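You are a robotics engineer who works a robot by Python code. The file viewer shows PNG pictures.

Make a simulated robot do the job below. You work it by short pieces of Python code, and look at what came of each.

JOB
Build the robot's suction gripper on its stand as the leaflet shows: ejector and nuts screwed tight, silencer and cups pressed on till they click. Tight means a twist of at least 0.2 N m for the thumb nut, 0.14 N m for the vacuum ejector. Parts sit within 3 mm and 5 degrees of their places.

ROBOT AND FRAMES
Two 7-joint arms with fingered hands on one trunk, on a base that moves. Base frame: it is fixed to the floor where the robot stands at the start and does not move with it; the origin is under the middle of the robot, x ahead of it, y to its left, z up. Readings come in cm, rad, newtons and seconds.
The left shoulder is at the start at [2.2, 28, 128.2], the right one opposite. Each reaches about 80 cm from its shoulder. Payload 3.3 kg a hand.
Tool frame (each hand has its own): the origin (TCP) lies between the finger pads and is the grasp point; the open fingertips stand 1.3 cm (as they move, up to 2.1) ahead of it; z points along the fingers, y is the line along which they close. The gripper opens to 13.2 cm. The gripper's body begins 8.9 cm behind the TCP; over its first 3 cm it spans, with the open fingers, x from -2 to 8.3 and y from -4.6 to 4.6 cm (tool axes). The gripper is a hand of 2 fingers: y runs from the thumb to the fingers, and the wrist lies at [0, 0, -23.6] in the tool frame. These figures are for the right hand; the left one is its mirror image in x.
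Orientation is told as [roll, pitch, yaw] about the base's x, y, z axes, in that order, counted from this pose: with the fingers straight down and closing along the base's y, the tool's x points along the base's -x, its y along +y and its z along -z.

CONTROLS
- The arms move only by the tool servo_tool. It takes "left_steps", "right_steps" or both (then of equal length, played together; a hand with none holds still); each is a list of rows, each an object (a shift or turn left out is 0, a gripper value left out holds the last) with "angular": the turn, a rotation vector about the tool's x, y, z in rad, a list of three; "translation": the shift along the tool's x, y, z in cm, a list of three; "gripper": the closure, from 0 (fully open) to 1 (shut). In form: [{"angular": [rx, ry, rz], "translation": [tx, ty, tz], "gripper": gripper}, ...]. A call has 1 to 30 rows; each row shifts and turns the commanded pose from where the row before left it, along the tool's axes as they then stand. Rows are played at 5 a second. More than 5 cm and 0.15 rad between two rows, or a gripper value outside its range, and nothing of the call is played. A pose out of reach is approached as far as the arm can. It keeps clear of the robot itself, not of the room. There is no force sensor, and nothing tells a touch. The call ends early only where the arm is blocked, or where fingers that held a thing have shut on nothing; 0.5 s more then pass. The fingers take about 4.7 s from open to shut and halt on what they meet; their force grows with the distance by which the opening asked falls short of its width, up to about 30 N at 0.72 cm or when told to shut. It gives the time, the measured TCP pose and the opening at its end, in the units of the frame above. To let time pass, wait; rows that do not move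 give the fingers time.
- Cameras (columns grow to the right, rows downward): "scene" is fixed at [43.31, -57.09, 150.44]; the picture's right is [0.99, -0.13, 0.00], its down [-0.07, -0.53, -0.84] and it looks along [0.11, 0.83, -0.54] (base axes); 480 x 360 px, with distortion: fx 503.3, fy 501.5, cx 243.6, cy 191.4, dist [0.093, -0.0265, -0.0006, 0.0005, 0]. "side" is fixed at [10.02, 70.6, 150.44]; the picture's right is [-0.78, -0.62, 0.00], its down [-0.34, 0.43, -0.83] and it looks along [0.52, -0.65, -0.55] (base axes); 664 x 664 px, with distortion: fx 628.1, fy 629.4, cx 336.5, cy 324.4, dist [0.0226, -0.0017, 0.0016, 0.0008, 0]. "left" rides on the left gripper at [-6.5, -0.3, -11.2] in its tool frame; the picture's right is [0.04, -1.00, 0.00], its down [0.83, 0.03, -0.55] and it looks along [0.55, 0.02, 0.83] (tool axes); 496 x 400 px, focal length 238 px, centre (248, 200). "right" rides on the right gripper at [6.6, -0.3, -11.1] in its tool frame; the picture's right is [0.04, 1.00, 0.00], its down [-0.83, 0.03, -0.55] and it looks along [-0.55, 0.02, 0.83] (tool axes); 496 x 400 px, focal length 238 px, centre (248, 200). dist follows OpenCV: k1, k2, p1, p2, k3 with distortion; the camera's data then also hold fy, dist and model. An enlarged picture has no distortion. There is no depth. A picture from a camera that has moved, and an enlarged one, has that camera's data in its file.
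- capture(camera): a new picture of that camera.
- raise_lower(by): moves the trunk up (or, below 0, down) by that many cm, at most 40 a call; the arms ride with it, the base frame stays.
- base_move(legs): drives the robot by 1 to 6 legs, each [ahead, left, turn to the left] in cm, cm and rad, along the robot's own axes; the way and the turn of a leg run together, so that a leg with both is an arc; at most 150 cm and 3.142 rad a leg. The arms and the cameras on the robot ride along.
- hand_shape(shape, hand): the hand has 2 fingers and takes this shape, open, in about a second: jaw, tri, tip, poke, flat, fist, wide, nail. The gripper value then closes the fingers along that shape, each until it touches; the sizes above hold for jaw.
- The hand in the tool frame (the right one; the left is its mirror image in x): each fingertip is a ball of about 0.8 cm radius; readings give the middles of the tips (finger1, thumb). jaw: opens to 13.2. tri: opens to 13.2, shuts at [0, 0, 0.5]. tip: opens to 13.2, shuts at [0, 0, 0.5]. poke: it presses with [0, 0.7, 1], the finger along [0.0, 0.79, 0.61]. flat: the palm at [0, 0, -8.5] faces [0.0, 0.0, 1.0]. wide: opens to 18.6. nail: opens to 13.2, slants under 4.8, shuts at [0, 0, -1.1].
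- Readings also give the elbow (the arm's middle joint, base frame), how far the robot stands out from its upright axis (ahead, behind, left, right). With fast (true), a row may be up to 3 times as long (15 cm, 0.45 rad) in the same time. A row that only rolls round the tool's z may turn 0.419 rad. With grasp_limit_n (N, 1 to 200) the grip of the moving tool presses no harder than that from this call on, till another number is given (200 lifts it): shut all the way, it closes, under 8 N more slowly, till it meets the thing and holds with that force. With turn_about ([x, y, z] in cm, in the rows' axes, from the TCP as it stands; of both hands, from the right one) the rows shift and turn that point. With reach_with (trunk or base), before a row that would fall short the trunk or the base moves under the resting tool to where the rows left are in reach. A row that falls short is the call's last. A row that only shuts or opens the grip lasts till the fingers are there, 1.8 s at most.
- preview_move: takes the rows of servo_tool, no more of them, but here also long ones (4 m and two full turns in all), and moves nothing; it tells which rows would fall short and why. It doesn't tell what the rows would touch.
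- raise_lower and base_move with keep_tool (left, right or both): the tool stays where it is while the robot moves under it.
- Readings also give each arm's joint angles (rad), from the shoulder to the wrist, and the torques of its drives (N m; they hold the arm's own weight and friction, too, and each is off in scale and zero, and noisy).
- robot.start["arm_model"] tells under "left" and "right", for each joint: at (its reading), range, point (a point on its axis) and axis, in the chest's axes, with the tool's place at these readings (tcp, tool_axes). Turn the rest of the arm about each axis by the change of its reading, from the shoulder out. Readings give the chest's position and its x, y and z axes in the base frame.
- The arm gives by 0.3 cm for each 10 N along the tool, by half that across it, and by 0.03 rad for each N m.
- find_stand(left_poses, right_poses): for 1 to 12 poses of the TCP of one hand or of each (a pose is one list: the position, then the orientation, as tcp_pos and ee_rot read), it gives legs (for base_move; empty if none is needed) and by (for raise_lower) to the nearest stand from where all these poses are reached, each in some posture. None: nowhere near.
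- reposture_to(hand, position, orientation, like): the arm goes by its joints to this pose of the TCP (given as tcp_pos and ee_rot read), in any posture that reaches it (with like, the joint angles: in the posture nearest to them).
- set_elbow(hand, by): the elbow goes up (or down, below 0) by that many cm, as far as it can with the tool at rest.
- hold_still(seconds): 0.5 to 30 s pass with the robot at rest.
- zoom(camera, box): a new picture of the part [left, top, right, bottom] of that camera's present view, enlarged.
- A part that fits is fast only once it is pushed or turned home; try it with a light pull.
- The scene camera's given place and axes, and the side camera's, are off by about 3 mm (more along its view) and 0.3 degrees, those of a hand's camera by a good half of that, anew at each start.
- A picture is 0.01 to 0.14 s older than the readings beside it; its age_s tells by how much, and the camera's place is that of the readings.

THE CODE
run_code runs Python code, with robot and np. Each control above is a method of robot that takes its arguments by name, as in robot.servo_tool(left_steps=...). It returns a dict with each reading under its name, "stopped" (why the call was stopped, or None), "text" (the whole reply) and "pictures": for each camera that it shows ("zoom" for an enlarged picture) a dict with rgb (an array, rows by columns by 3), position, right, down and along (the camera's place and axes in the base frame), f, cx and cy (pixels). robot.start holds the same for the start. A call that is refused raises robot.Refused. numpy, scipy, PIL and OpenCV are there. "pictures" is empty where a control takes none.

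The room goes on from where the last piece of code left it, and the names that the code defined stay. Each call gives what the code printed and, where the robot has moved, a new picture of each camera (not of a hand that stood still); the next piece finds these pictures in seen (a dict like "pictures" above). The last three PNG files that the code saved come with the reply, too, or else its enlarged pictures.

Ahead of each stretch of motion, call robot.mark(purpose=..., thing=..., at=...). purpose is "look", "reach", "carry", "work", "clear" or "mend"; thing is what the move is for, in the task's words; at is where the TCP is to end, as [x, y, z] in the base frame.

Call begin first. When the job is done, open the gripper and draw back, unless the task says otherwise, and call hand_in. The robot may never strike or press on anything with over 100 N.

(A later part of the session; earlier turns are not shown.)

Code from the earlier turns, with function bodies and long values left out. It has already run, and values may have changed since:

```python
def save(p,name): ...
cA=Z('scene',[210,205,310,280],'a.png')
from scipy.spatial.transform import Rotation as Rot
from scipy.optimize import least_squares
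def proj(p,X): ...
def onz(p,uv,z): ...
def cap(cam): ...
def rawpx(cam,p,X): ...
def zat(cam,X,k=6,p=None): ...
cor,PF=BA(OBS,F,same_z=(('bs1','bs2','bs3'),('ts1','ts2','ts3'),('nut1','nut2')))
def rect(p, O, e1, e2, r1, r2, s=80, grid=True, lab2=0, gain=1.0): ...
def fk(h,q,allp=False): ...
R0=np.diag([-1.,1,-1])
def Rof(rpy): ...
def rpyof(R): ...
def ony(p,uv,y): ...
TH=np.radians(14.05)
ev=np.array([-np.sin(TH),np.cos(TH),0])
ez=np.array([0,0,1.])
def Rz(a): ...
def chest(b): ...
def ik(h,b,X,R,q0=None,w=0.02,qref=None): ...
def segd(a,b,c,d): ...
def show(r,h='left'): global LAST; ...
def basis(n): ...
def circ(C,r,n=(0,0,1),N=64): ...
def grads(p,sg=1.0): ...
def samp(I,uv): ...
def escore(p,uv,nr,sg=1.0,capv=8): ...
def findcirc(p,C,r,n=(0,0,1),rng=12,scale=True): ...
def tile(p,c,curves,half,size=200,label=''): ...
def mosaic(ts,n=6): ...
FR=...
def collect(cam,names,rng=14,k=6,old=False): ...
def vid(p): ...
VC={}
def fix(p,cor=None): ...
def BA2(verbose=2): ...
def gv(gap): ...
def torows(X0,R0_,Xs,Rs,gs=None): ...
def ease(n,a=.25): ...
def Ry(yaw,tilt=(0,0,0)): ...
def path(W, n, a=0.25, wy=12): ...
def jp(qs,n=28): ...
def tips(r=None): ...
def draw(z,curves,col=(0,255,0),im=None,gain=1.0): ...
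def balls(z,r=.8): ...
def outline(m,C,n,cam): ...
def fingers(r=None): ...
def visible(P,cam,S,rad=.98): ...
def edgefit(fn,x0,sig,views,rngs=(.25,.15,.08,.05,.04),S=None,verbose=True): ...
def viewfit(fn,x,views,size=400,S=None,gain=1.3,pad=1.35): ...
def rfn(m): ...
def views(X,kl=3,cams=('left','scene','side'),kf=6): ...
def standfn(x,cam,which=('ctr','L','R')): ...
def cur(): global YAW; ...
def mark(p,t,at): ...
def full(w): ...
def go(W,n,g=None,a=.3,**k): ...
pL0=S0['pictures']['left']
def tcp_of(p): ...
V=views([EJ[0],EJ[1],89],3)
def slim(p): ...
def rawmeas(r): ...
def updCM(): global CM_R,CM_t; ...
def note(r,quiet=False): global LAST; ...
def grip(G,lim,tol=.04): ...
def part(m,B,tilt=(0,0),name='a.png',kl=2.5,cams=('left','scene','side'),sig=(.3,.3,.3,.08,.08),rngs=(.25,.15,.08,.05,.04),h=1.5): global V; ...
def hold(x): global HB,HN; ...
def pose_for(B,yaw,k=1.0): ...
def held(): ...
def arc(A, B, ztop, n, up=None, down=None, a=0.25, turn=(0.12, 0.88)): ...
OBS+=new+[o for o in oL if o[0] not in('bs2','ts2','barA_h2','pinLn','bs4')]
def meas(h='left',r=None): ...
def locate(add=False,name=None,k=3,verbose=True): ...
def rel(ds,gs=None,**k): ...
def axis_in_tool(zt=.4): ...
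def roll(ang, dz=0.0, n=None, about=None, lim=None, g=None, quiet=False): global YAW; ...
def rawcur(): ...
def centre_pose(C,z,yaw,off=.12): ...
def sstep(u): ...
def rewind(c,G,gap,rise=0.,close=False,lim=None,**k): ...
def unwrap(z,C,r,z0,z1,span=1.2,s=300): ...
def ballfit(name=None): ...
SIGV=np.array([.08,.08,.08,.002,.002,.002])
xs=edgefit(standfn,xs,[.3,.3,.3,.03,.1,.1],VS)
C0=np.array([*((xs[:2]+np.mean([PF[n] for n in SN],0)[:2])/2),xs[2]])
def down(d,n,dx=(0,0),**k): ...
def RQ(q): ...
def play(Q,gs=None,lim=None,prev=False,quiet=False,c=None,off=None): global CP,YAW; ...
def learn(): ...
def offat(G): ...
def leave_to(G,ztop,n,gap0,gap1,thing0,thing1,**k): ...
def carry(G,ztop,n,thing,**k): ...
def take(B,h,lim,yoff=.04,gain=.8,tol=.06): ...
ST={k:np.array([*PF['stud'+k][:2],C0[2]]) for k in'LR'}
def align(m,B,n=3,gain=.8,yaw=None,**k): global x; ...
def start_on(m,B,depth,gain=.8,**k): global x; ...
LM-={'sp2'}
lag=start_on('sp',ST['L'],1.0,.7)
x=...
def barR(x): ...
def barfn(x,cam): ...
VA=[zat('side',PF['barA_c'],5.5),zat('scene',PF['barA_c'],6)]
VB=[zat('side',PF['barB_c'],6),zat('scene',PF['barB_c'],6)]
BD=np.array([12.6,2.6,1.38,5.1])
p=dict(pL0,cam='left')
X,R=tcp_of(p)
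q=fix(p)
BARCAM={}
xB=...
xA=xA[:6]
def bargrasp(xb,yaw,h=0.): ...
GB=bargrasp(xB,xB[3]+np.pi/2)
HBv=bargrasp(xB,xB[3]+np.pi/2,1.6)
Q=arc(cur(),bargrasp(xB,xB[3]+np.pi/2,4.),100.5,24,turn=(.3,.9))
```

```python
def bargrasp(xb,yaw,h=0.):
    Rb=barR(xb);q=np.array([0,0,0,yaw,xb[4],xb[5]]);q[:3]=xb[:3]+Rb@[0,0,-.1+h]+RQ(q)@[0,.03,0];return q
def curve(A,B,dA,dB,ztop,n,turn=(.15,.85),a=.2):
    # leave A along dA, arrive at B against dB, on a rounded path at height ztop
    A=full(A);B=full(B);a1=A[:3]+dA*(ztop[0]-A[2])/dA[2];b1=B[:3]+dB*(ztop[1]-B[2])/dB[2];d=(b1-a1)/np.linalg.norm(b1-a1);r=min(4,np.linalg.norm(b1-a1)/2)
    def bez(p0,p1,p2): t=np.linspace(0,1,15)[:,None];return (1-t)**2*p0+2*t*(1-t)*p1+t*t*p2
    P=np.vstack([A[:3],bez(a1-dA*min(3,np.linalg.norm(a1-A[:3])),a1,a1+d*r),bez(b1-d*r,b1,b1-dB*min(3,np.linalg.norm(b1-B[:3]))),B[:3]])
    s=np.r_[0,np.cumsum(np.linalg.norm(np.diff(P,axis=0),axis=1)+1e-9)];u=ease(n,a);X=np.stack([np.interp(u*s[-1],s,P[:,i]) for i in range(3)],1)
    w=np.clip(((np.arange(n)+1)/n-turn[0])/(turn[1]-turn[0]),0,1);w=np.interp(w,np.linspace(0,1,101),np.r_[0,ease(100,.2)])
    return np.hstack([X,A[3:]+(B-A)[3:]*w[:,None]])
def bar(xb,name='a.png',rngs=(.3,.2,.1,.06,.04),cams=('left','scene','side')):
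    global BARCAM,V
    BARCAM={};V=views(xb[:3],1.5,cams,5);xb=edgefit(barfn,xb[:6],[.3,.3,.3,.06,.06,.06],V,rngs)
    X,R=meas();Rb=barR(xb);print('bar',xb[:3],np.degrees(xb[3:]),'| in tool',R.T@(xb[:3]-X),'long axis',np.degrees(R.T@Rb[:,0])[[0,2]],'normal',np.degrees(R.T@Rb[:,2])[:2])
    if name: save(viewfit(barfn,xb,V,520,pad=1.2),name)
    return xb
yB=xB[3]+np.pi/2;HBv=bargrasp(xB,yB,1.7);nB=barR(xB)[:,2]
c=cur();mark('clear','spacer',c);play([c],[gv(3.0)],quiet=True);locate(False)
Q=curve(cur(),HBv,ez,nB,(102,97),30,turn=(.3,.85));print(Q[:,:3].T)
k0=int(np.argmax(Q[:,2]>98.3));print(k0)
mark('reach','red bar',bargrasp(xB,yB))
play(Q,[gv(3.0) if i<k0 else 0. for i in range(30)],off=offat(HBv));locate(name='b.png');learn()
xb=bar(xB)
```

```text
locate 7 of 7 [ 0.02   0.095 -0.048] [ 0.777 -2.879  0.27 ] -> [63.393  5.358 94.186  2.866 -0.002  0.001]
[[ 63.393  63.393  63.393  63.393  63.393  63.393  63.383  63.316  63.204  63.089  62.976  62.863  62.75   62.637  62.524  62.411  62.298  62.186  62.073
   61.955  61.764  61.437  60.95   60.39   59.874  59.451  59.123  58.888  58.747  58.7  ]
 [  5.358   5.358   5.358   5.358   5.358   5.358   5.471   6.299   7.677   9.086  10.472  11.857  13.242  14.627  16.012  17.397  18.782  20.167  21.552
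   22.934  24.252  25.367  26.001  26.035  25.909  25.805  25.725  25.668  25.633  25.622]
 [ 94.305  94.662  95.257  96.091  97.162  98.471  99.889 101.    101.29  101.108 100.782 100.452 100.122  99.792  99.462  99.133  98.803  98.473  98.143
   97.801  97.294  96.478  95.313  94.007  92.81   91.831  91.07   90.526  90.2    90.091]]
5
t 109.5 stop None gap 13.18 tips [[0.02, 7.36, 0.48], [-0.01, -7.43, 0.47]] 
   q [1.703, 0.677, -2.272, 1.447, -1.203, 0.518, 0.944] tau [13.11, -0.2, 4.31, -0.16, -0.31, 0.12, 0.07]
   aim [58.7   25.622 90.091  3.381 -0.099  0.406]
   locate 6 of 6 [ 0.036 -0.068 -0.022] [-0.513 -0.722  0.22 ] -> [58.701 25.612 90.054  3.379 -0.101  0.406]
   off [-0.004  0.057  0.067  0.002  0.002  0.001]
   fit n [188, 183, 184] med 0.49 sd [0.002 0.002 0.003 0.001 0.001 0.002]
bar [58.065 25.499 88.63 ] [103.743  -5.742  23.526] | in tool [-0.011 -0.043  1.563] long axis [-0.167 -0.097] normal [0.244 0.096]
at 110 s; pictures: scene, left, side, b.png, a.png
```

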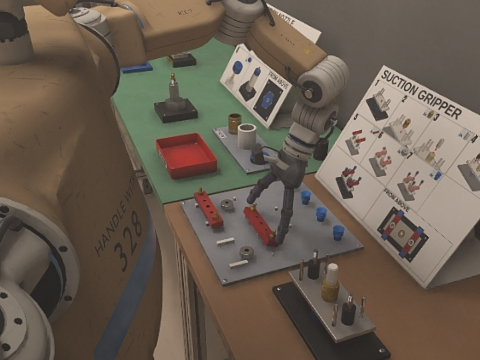

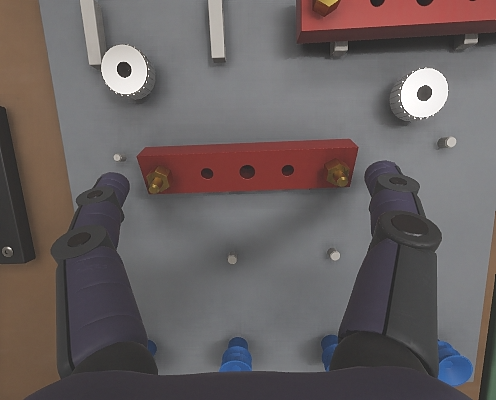

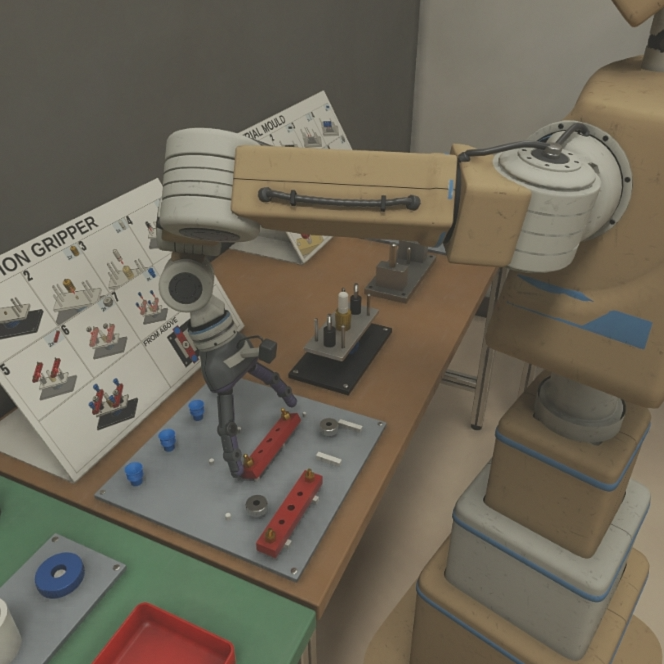

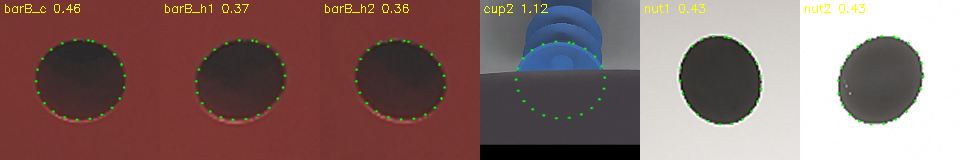

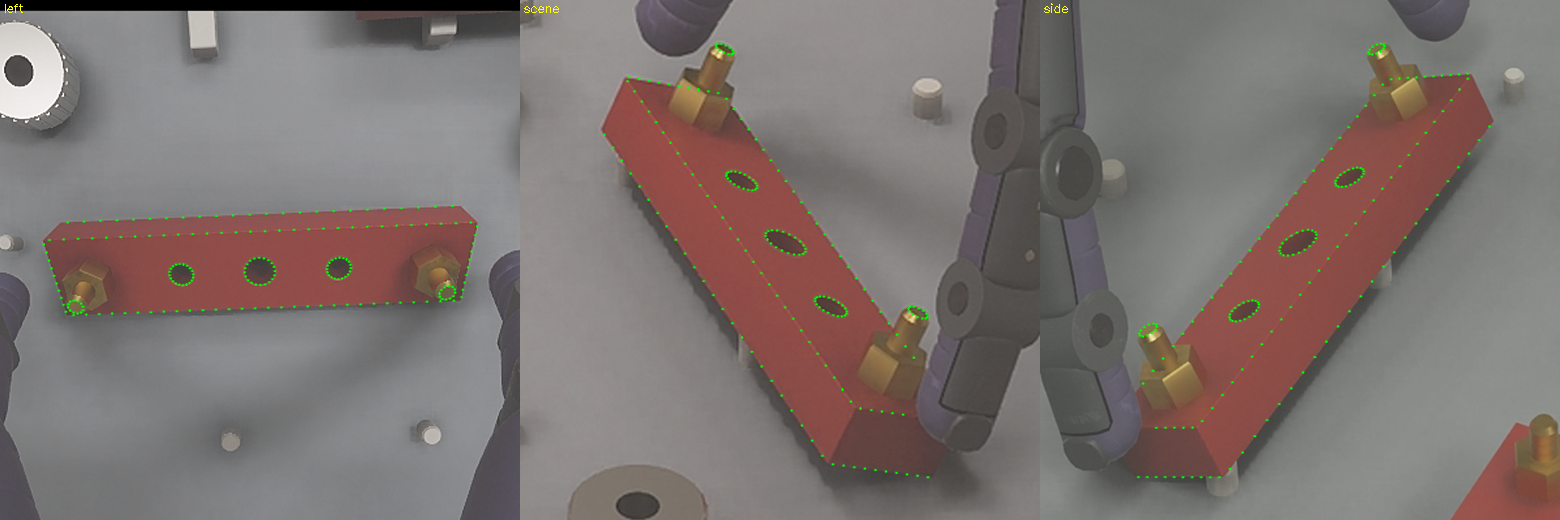

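```python
c=cur();G=c.copy();G[:3]-=nB*1.7
go([G],4);locate();xb=bar(xb,'b.png')
X,R=meas();e=R.T@(xb[:3]-X)
assert abs(e[0])<.2 and abs(e[2]+.12)<.2
LM-={'barB_c','barB_h1','barB_h2'}
play([cur()],[1],15);locate();xb=bar(xb)
```

```text
t 110.6 stop None gap 13.18 tips [[0.02, 7.36, 0.48], [-0.01, -7.43, 0.47]] 
   q [1.663, 0.682, -2.264, 1.457, -1.173, 0.487, 0.958] tau [12.81, -0.22, 4.03, -0.33, -0.26, 0.13, 0.0]
   aim [58.031 25.448 88.501  3.379 -0.101  0.406]
   locate 5 of 5 [ 0.051 -0.031  0.031] [ 0.142 -0.454  2.632] -> [57.981 25.37  88.585  3.378 -0.102  0.409]
   fit n [185, 178, 177] med 0.5 sd [0.002 0.002 0.003 0.001 0.001 0.002]
bar [58.065 25.498 88.629] [103.692  -5.787  23.613] | in tool [ 0.084 -0.104 -0.086] long axis [-0.145 -0.088] normal [0.191 0.088]
t 111.6 stop None gap 12.3 tips [[-0.07, 6.84, 0.61], [-0.02, -6.93, 0.5]] 
   q [1.665, 0.682, -2.264, 1.457, -1.175, 0.485, 0.96] tau [12.94, -0.36, 3.87, 0.01, -0.44, 0.27, 0.03]
   aim [57.981 25.37  88.585  3.378 -0.102  0.409]
   locate 2 of 2 [ 0.091 -0.042  0.116] [ 0.077 -0.052  2.057] -> [58.017 25.415 88.539  3.379 -0.101  0.408]
   fit n [179, 166, 172] med 0.5 sd [0.002 0.003 0.003 0.001 0.001 0.002]
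bar [58.177 25.458 88.607] [103.78   -5.28   21.344] | in tool [ 0.123 -0.003 -0.129] long axis [-0.169 -0.   ] normal [-2.071  0.007]
at 112 s; pictures: scene, left, side, b.png, a.png
```

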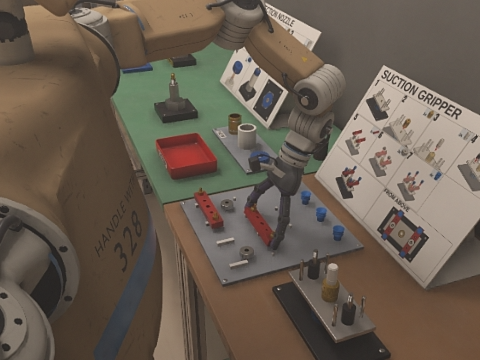

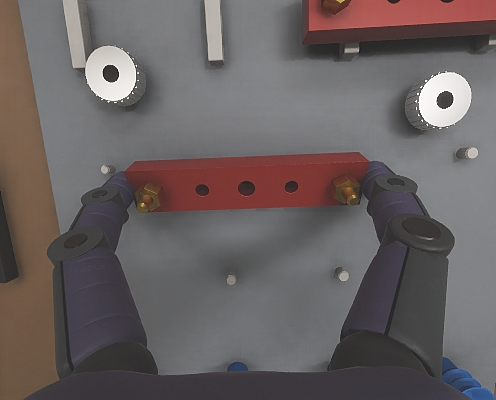

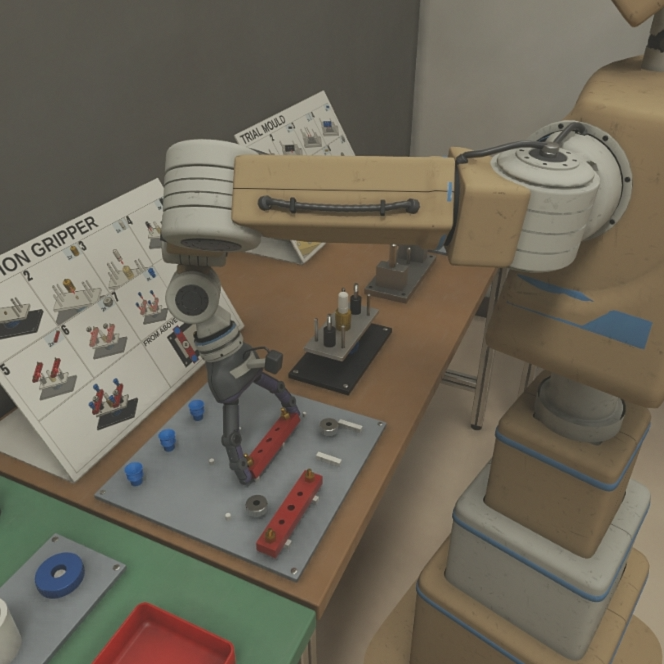

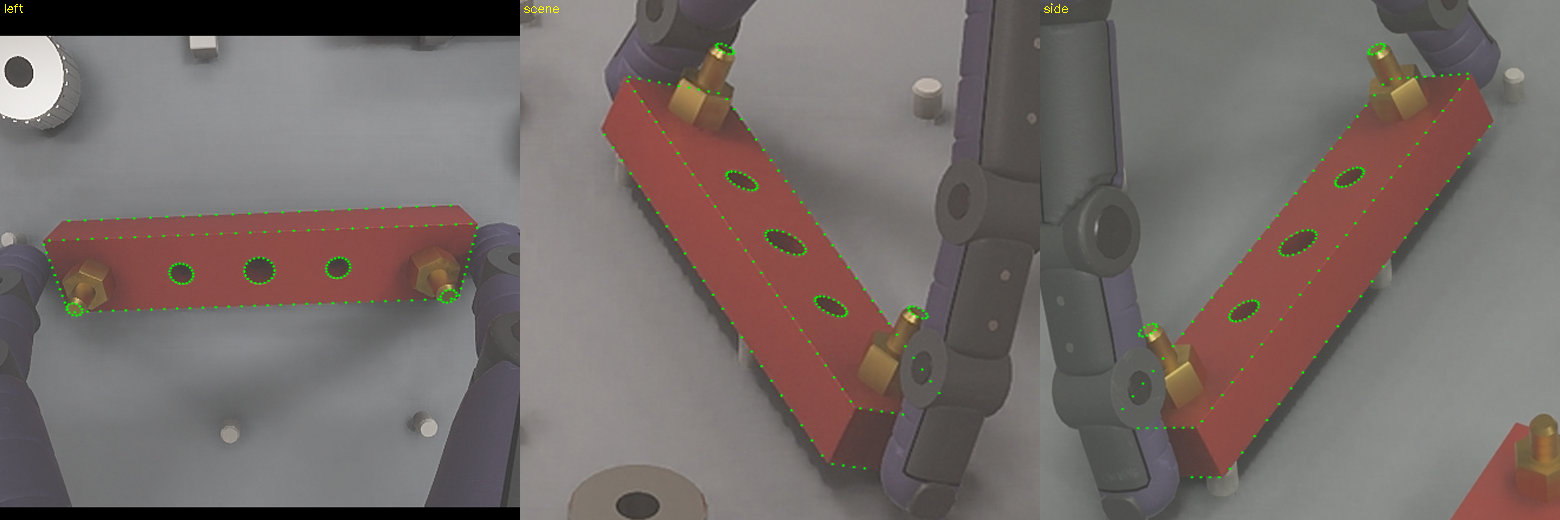

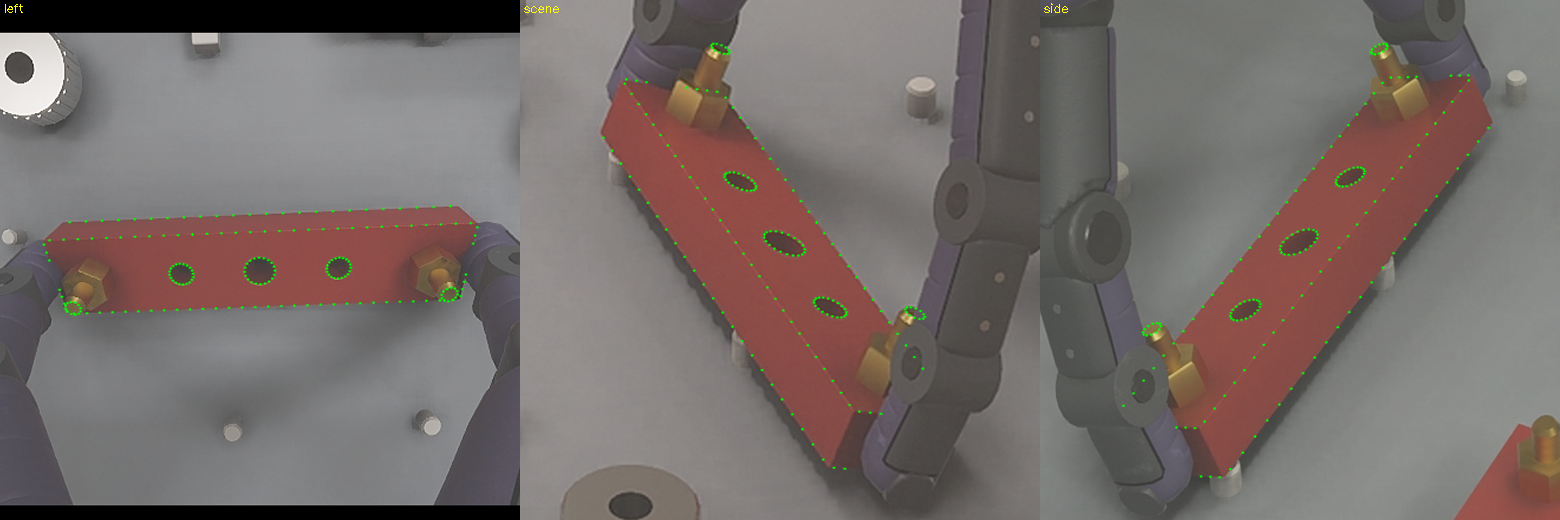

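```python
def holdbar(xb):
    global BT,BRm
    X,R=meas();BT=R.T@(xb[:3]-X);BRm=R.T@barR(xb)
def q_of(X,R,y):
    for _ in range(6): t=Rot.from_matrix(R@(Rz(y)@R0).T).as_rotvec();y+=t[2]
    return np.array([*X,y,t[0],t[1]])
def barpose_for(top,yawbar,yaw_guess):
    R=Rz(yawbar)@BRm.T;return q_of(np.array(top)-R@BT,R,yaw_guess)
def heldbar():
    X,R=meas();Rb=R@BRm;return q_of(X+R@BT,Rb@R0,np.arctan2(Rb[1,0],Rb[0,0]))
holdbar(xb);TS=xs[3]
G=barpose_for(ST['R']+[0,0,5.7+.7+1.4],TS,TH+np.pi/2);print(G)
Q=curve(cur(),G,ez,ez,(101.5,102.3),26,turn=(.14,.85));print(Q[:,:3].T);play(Q,prev=True)
mark('carry','red bar',G);play(Q,off=offat(G));locate(name='b.png');learn()
xb=bar(heldbar());print(xb[:3]-ST['R'],np.degrees(xb[3]-TS))
```

```text
[66.184 -5.083 99.319  1.813  0.035  0.009]
[[ 58.017  58.017  58.017  58.017  58.017  58.017  58.017  58.126  58.573  59.126  59.684  60.242  60.801  61.359  61.918  62.476  63.035  63.593  64.151
   64.71   65.268  65.743  66.048  66.161  66.182  66.184]
 [ 25.415  25.415  25.415  25.415  25.415  25.415  25.415  25.008  23.337  21.275  19.19   17.104  15.019  12.934  10.849   8.764   6.678   4.593   2.508
    0.423  -1.663  -3.435  -4.573  -4.994  -5.073  -5.083]
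 [ 88.747  89.37   90.408  91.861  93.73   95.889  98.049 100.131 101.337 101.609 101.663 101.718 101.773 101.827 101.882 101.937 101.991 102.046 102.101
  102.156 102.198 101.895 101.076 100.143  99.527  99.319]]
every row is in reach
left fingertips at the last pose, as now bent (base frame): [[59.6, -6.8, 98.7], [72.9, -3.5, 98.8]]
t 117.2 stop None gap 12.23 tips [[-0.07, 6.84, 0.61], [-0.02, -6.93, 0.5]] 
   q [1.944, -0.131, -2.08, 1.428, -1.1, 0.436, 0.239] tau [13.65, 2.04, 4.43, -1.73, 0.07, -0.15, 0.03]
   aim [66.184 -5.083 99.319  1.813  0.035  0.009]
   locate 1 of 1 [-0.089  0.062  0.028] [-0.474 -0.464 -0.258] -> [66.198 -5.159 99.218  1.82   0.036  0.005]
   off [-0.102  0.243  0.103 -0.003 -0.002  0.004]
   fit n [176, 176, 168] med 0.5 sd [0.002 0.002 0.002 0.001 0.002 0.001]
bar [66.195 -5.278 99.352] [14.363  0.217 -0.077] | in tool [ 0.11   0.031 -0.139] long axis [-0.105  0.107] normal [-1.868 -0.104]
[-0.023 -0.071  7.708] 0.335181712665437
at 117 s; pictures: scene, left, side, b.png, a.png
```

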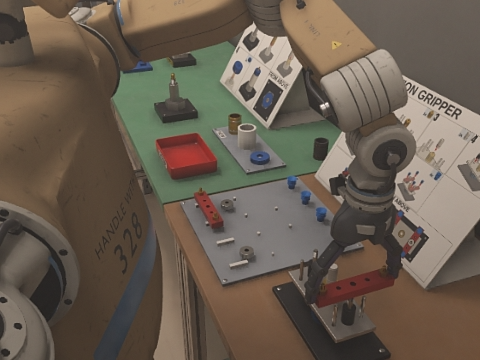

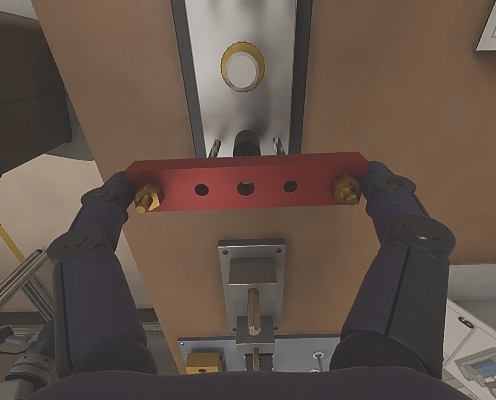

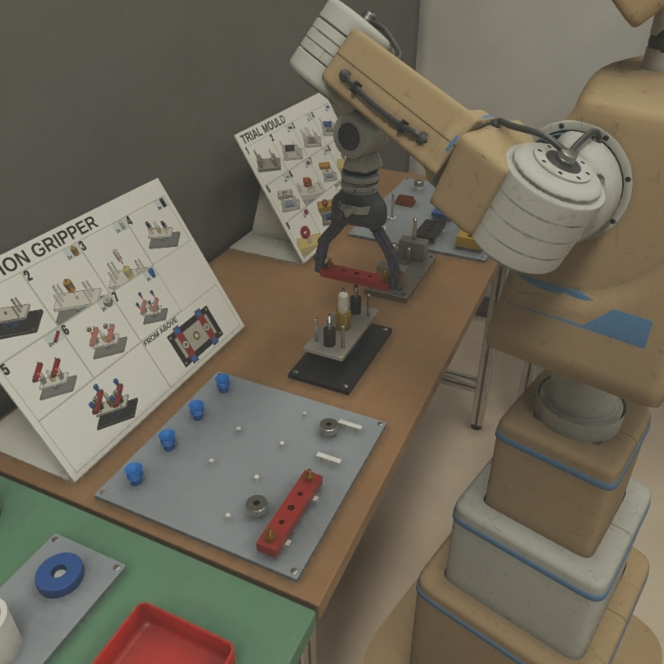

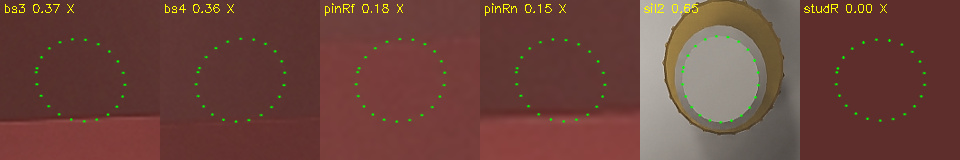

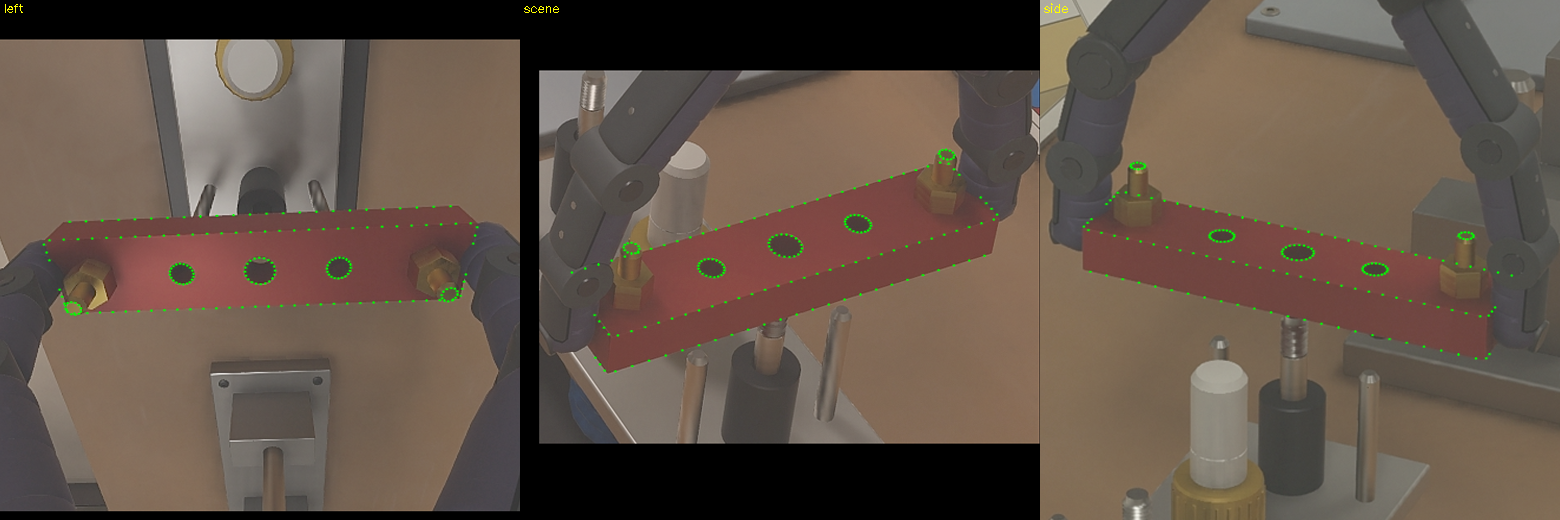

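```python
def bardown(k,zb,gain=.6,n=4,name='a.png'):
    global xb
    holdbar(xb);d=gain*(ST[k]-xb[:3])[:2];dy=.8*(TS-xb[3]);dz=ST[k][2]+zb+1.4-xb[2];z1=xb[2]+dz
    rel([[*d,dz*u,dy] for u in ease(n,.4)]);locate();xb=bar(heldbar(),name);print('  d',xb[:3]-ST[k]-[0,0,1.4],np.degrees(xb[3]-TS),'lag',xb[2]-z1)
    return abs(xb[2]-z1)<.15 and np.abs(xb[4:]).max()<.035
ok=bardown('R',5.15,name='a.png') and bardown('R',3.85,name='b.png') and bardown('R',3.0,n=3,name='c.png');print(ok)
```

```text
t 118.3 stop None gap 12.23 tips [[-0.07, 6.84, 0.61], [-0.02, -6.93, 0.5]] 
   q [1.92, -0.134, -2.093, 1.424, -1.087, 0.415, 0.232] tau [13.87, 2.76, 4.49, -1.37, 0.05, -0.15, 0.06]
   aim [66.212 -5.116 98.059  1.815  0.036  0.005]
   locate 1 of 2 [-0.018 -0.425  0.936] [ 0.486  0.097 -0.286] -> [66.172 -5.201 97.122  1.81   0.039  0.004]
   fit n [167, 59, 35] med 0.93 sd [0.006 0.003 0.005 0.001 0.004 0.001]
bar [66.166 -5.394 97.107] [13.774  1.129 -0.01 ] | in tool [0.187 0.052 0.008] long axis [-0.09   0.004] normal [-1.114 -0.002]
  d [-0.052 -0.188  4.063] -0.25386512470124145 lag -1.0870720902673412
False
at 118 s; pictures: scene, left, side, a.png
```

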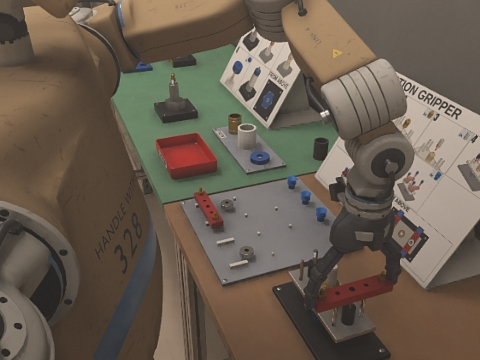

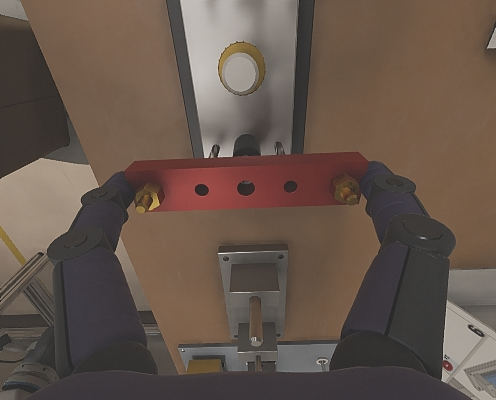

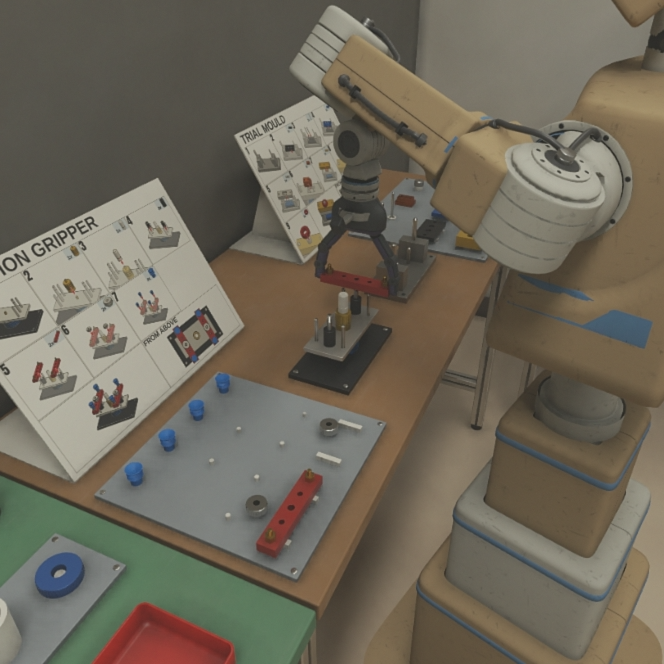

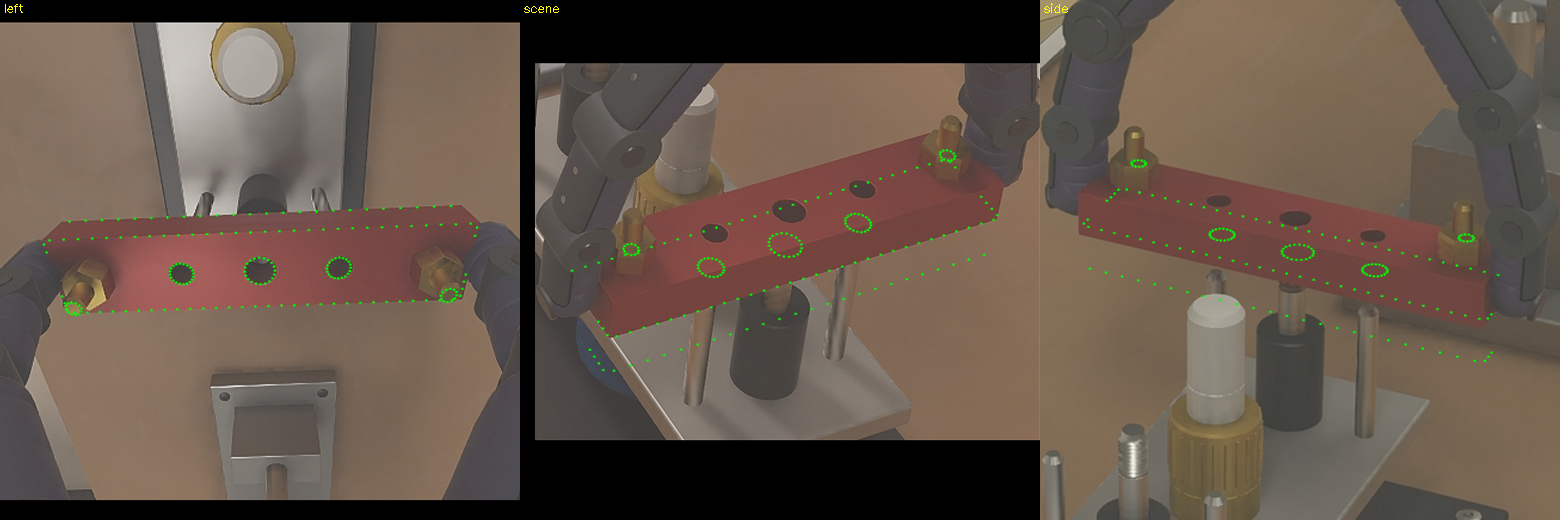

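```python
LM-={'pinRf','pinRn','studR','bs3','bs4'}
def locate(add=False,name=None,k=3,verbose=True,skip=()):
    pc=cap('left');v=vid(pc);VC[v]=np.zeros(6);S=fingers();ob=[];ts=[];cp=fix(pc)['position']
    for n in sorted(LM-set(skip)):
        u=rawpx('left',pc,PF[n]);d=(PF[n]-pc['position'])@pc['along']
        if d<2 or not(10<u[0]<486 and 10<u[1]<360) or not visible(PF[n][None],cp,S,1.2)[0]: continue
        if (cp[2]-PF[n][2])/np.linalg.norm(cp-PF[n])<.35: continue
        z=zat('left',PF[n],k if d<25 else 5,pc)
        c,r,s,cv=findcirc(z,PF[n],FR[n],ez,int(.25*z['f']/d+3))
        good=abs(r-FR[n])<.012+.02*FR[n] and s>.9
        ts.append(tile(z,c,[cv[::3]],np.abs(cv-c).max()*1.8,160,'%s %.2f %.1f%s'%(n,r,s,'' if good else ' X')))
        if good: ob.append((n,{kk:z[kk] for kk in z if not kk.startswith('g')},c))
    if name and ts: save(mosaic(ts),name)
    def raw(x):
        VC[v]=x;return np.concatenate([(proj(fix(z),PF[n])-c)/.6 for n,z,c in ob]+[np.zeros(0)])
    x_=np.zeros(6)
    for f in(10,4,1.5):
        def res(x): e=raw(x);return np.r_[np.sign(e)*f*np.sqrt(np.log1p((e/f)**2)),x/SIGV]
        x_=least_squares(res,x_,x_scale=SIGV).x
    e=np.abs(raw(x_)).reshape(-1,2).max(1) if ob else np.zeros(0)
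    if np.abs(x_[:3]).max()>.33: print('   locate rejected',x_);x_=np.zeros(6)
    VC[v]=x_
    if verbose: print('   locate',int((e<2.5).sum()),'of',len(ob),x_[:3],x_[3:]*1e3,'->',cur())
locate(name='b.png');xb=bar(heldbar(),cams=('scene','side'));print(xb[:3]-ST['R']-[0,0,1.4],np.degrees(xb[3]-TS))
```

```text
locate 1 of 1 [0.009 0.043 0.023] [-0.348  0.059  0.02 ] -> [66.182 -5.131 98.151  1.809  0.038  0.004]
   fit n [174, 174] med 0.49 sd [0.003 0.002 0.002 0.001 0.002 0.001]
bar [66.18  -5.25  98.284] [13.78   0.151 -0.065] | in tool [ 0.11   0.029 -0.137] long axis [-0.108  0.189] normal [-2.029 -0.185]
[-0.038 -0.044  5.24 ] -0.24788491092988538
at 118 s; pictures: b.png, a.png
```

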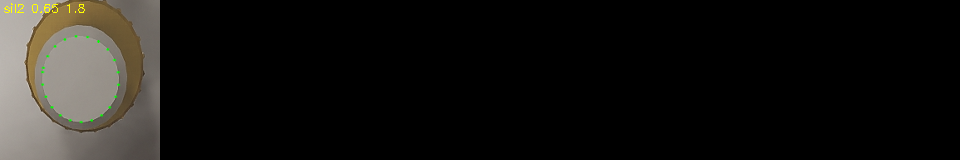

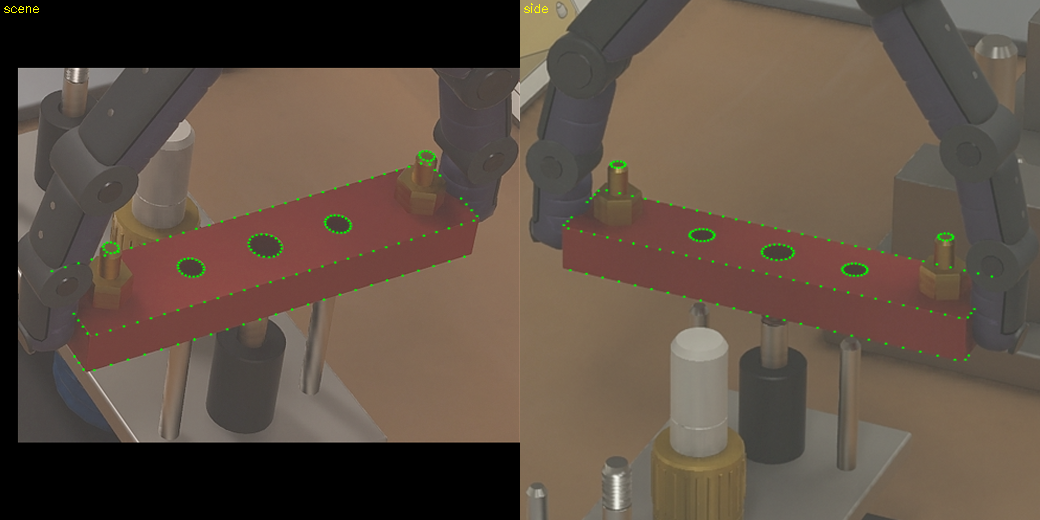

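```python
def bardown(k,zb,gain=.6,n=4,name='a.png',gy=.4):
    global xb
    holdbar(xb);d=gain*(ST[k]-xb[:3])[:2];dy=gy*(TS-xb[3]);dz=ST[k][2]+zb+1.4-xb[2];z1=xb[2]+dz
    rel([[*d,dz*u,dy] for u in ease(n,.4)]);locate();xb=bar(heldbar(),name,cams=('scene','side'));print('  d',xb[:3]-ST[k]-[0,0,1.4],np.degrees(xb[3]-TS),'lag',xb[2]-z1)
    return abs(xb[2]-z1)<.15 and np.abs(xb[4:]).max()<.035
ok=bardown('R',3.85,name='b.png') and bardown('R',3.0,n=3,name='c.png');print(ok)
```

```text
t 119.7 stop None gap 12.19 tips [[-0.07, 6.84, 0.61], [-0.02, -6.93, 0.5]] 
   q [1.888, -0.138, -2.108, 1.417, -1.075, 0.389, 0.23] tau [13.59, 2.41, 4.66, -1.24, -0.1, -0.08, 0.06]
   aim [66.205 -5.105 96.761  1.811  0.038  0.004]
   locate 1 of 1 [0.117 0.1   0.055] [-0.7    0.653  0.306] -> [66.187 -5.101 96.657  1.811  0.037  0.005]
   fit n [171, 166] med 0.49 sd [0.003 0.002 0.002 0.001 0.002 0.001]
bar [66.179 -5.229 96.872] [13.852  0.128 -0.053] | in tool [ 0.114  0.038 -0.219] long axis [-0.103  0.137] normal [-2.019 -0.133]
  d [-0.039 -0.022  3.828] -0.17617472643601303 lag -0.022228483584527226
t 120.7 stop None gap 12.19 tips [[-0.07, 6.84, 0.61], [-0.02, -6.93, 0.5]] 
   q [1.869, -0.145, -2.117, 1.405, -1.066, 0.377, 0.227] tau [14.01, 2.08, 4.51, -1.16, -0.01, -0.02, 0.05]
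   aim [66.211 -5.087 95.829  1.812  0.037  0.005]
   locate 1 of 1 [ 0.008 -0.064 -0.031] [0.408 0.032 0.033] -> [66.189 -5.04  95.943  1.809  0.037  0.005]
   fit n [173, 162] med 0.52 sd [0.003 0.002 0.002 0.001 0.002 0.001]
bar [66.205 -5.166 96.033] [13.857 -0.009 -0.173] | in tool [ 0.123  0.013 -0.096] long axis [-0.229  0.047] normal [-2.2   -0.038]
  d [-0.013  0.04   2.989] -0.17044418583147428 lag -0.010588289231449721
True
at 121 s; pictures: scene, left, side, b.png, c.png
```

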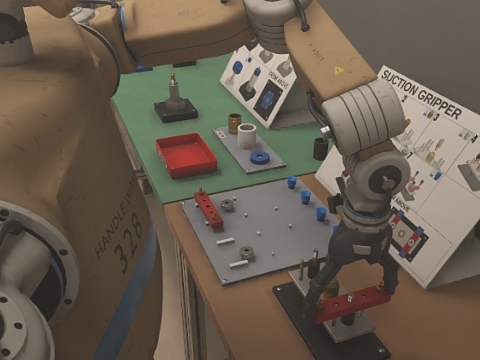

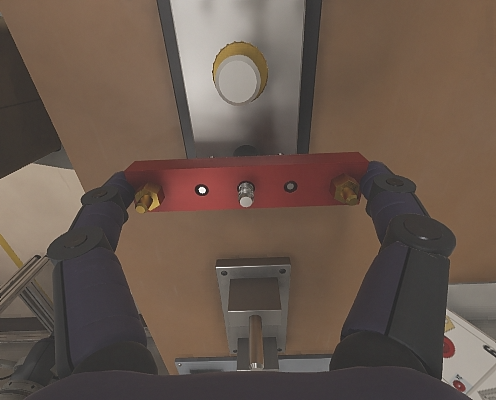

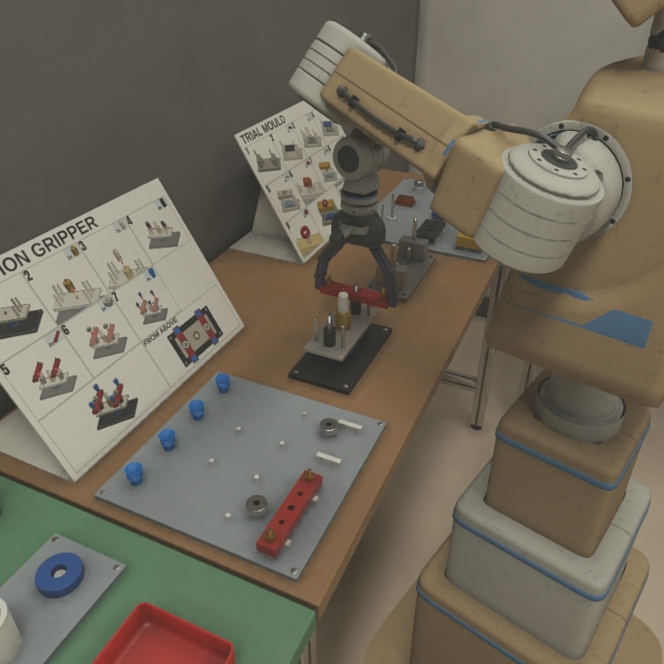

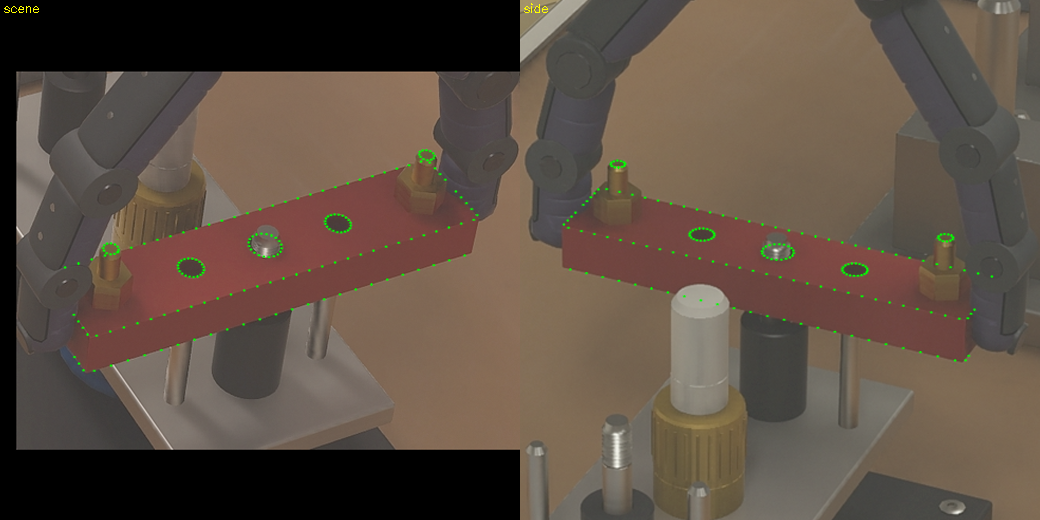

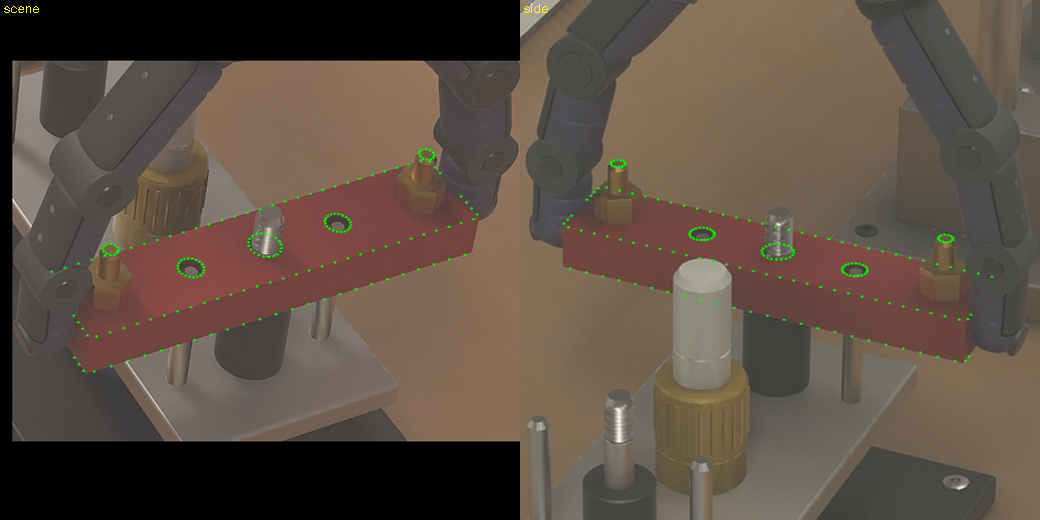

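```python
learn();XBR=xb.copy()
xA[4:]=0;yA=xA[3]+np.pi/2;HA=bargrasp(xA,yA,1.7)
c=cur();mark('clear','red bar',c);play([c],[0.],quiet=True);locate(False);print(LAST['left_finger_gap'])
Q=curve(cur(),HA,ez,ez,(102,99.5),24,turn=(.25,.85));print(Q[:,:3].T);play(Q,prev=True)
mark('reach','red bar',bargrasp(xA,yA))
play(Q,off=offat(HA));locate(name='b.png');learn()
XBR=bar(XBR,'c.png',cams=('scene','side'));print(XBR[:3]-ST['R'])
xb=bar(xA)
```

```text
off [-0.032  0.207  0.002  0.007 -0.004  0.004]
   locate 1 of 1 [-0.023 -0.056 -0.029] [ 0.361 -0.123 -0.045] -> [66.203 -5.067 95.916  1.809  0.037  0.006]
13.14
[[ 66.203  66.203  66.203  66.023  65.008  63.747  62.487  61.227  59.967  58.706  57.446  56.186  54.926  53.666  52.406  51.145  49.885  48.631  47.63
   47.491  47.491  47.491  47.491  47.491]
 [ -5.067  -5.067  -5.067  -4.705  -2.661  -0.124   2.412   4.948   7.484  10.02   12.556  15.093  17.629  20.165  22.701  25.237  27.773  30.297  32.312
   32.593  32.593  32.593  32.593  32.593]
 [ 96.211  97.098  98.575 100.57  101.739 101.672 101.504 101.335 101.167 100.998 100.83  100.662 100.493 100.325 100.157  99.988  99.82   99.531  97.96
   95.347  93.278  91.8    90.914  90.618]]
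left hand would fall short: row 19 (row 19: joint 3, 4, 5 at its end (1 is at the shoulder); short by 1.1 cm and 0.035 rad; another posture of the arm reaches the last pose; with reach_with the robot looks for a place from which the rows are in reach)
left fingertips at the last pose, as now bent (base frame): [[49.4, 25.5, 90.2], [45.7, 39.8, 90.1]]
t 126.7 stop None gap 13.14 tips [[0.03, 7.38, 0.47], [-0.03, -7.4, 0.48]] 
   q [2.524, 1.428, -2.534, 2.492, -1.468, 0.045, 1.175] tau [4.65, -7.64, 4.42, 0.33, 0.1, -0.1, 0.04]
   aim [47.491 32.593 90.618  3.386  0.     0.   ]
   locate 10 of 10 [0.176 0.072 0.03 ] [ 1.676 -1.993  0.159] -> [47.982 31.56  98.56   3.31   0.006 -0.   ]
   off [-0.471  1.102 -7.903  0.077 -0.004  0.001]
   fit n [191, 41] med 0.51 sd [0.004 0.007 0.007 0.001 0.002 0.001]
bar [66.141 -5.29  96.138] [13.984 -0.221  0.207] | in tool [11.738 39.38   2.222] long axis [57.129  0.34 ] normal [ 0.303 -0.493]
[-0.077 -0.083  4.494]
   fit n [184, 194, 190] med 0.42 sd [0.002 0.002 0.003 0.    0.001 0.002]
bar [47.487 32.617 89.016] [104.016  -0.013   0.053] | in tool [-0.322 -1.074  9.549] long axis [-4.386  0.303] normal [ 0.116 -0.313]
at 127 s; pictures: scene, left, side, b.png, c.png, a.png
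```

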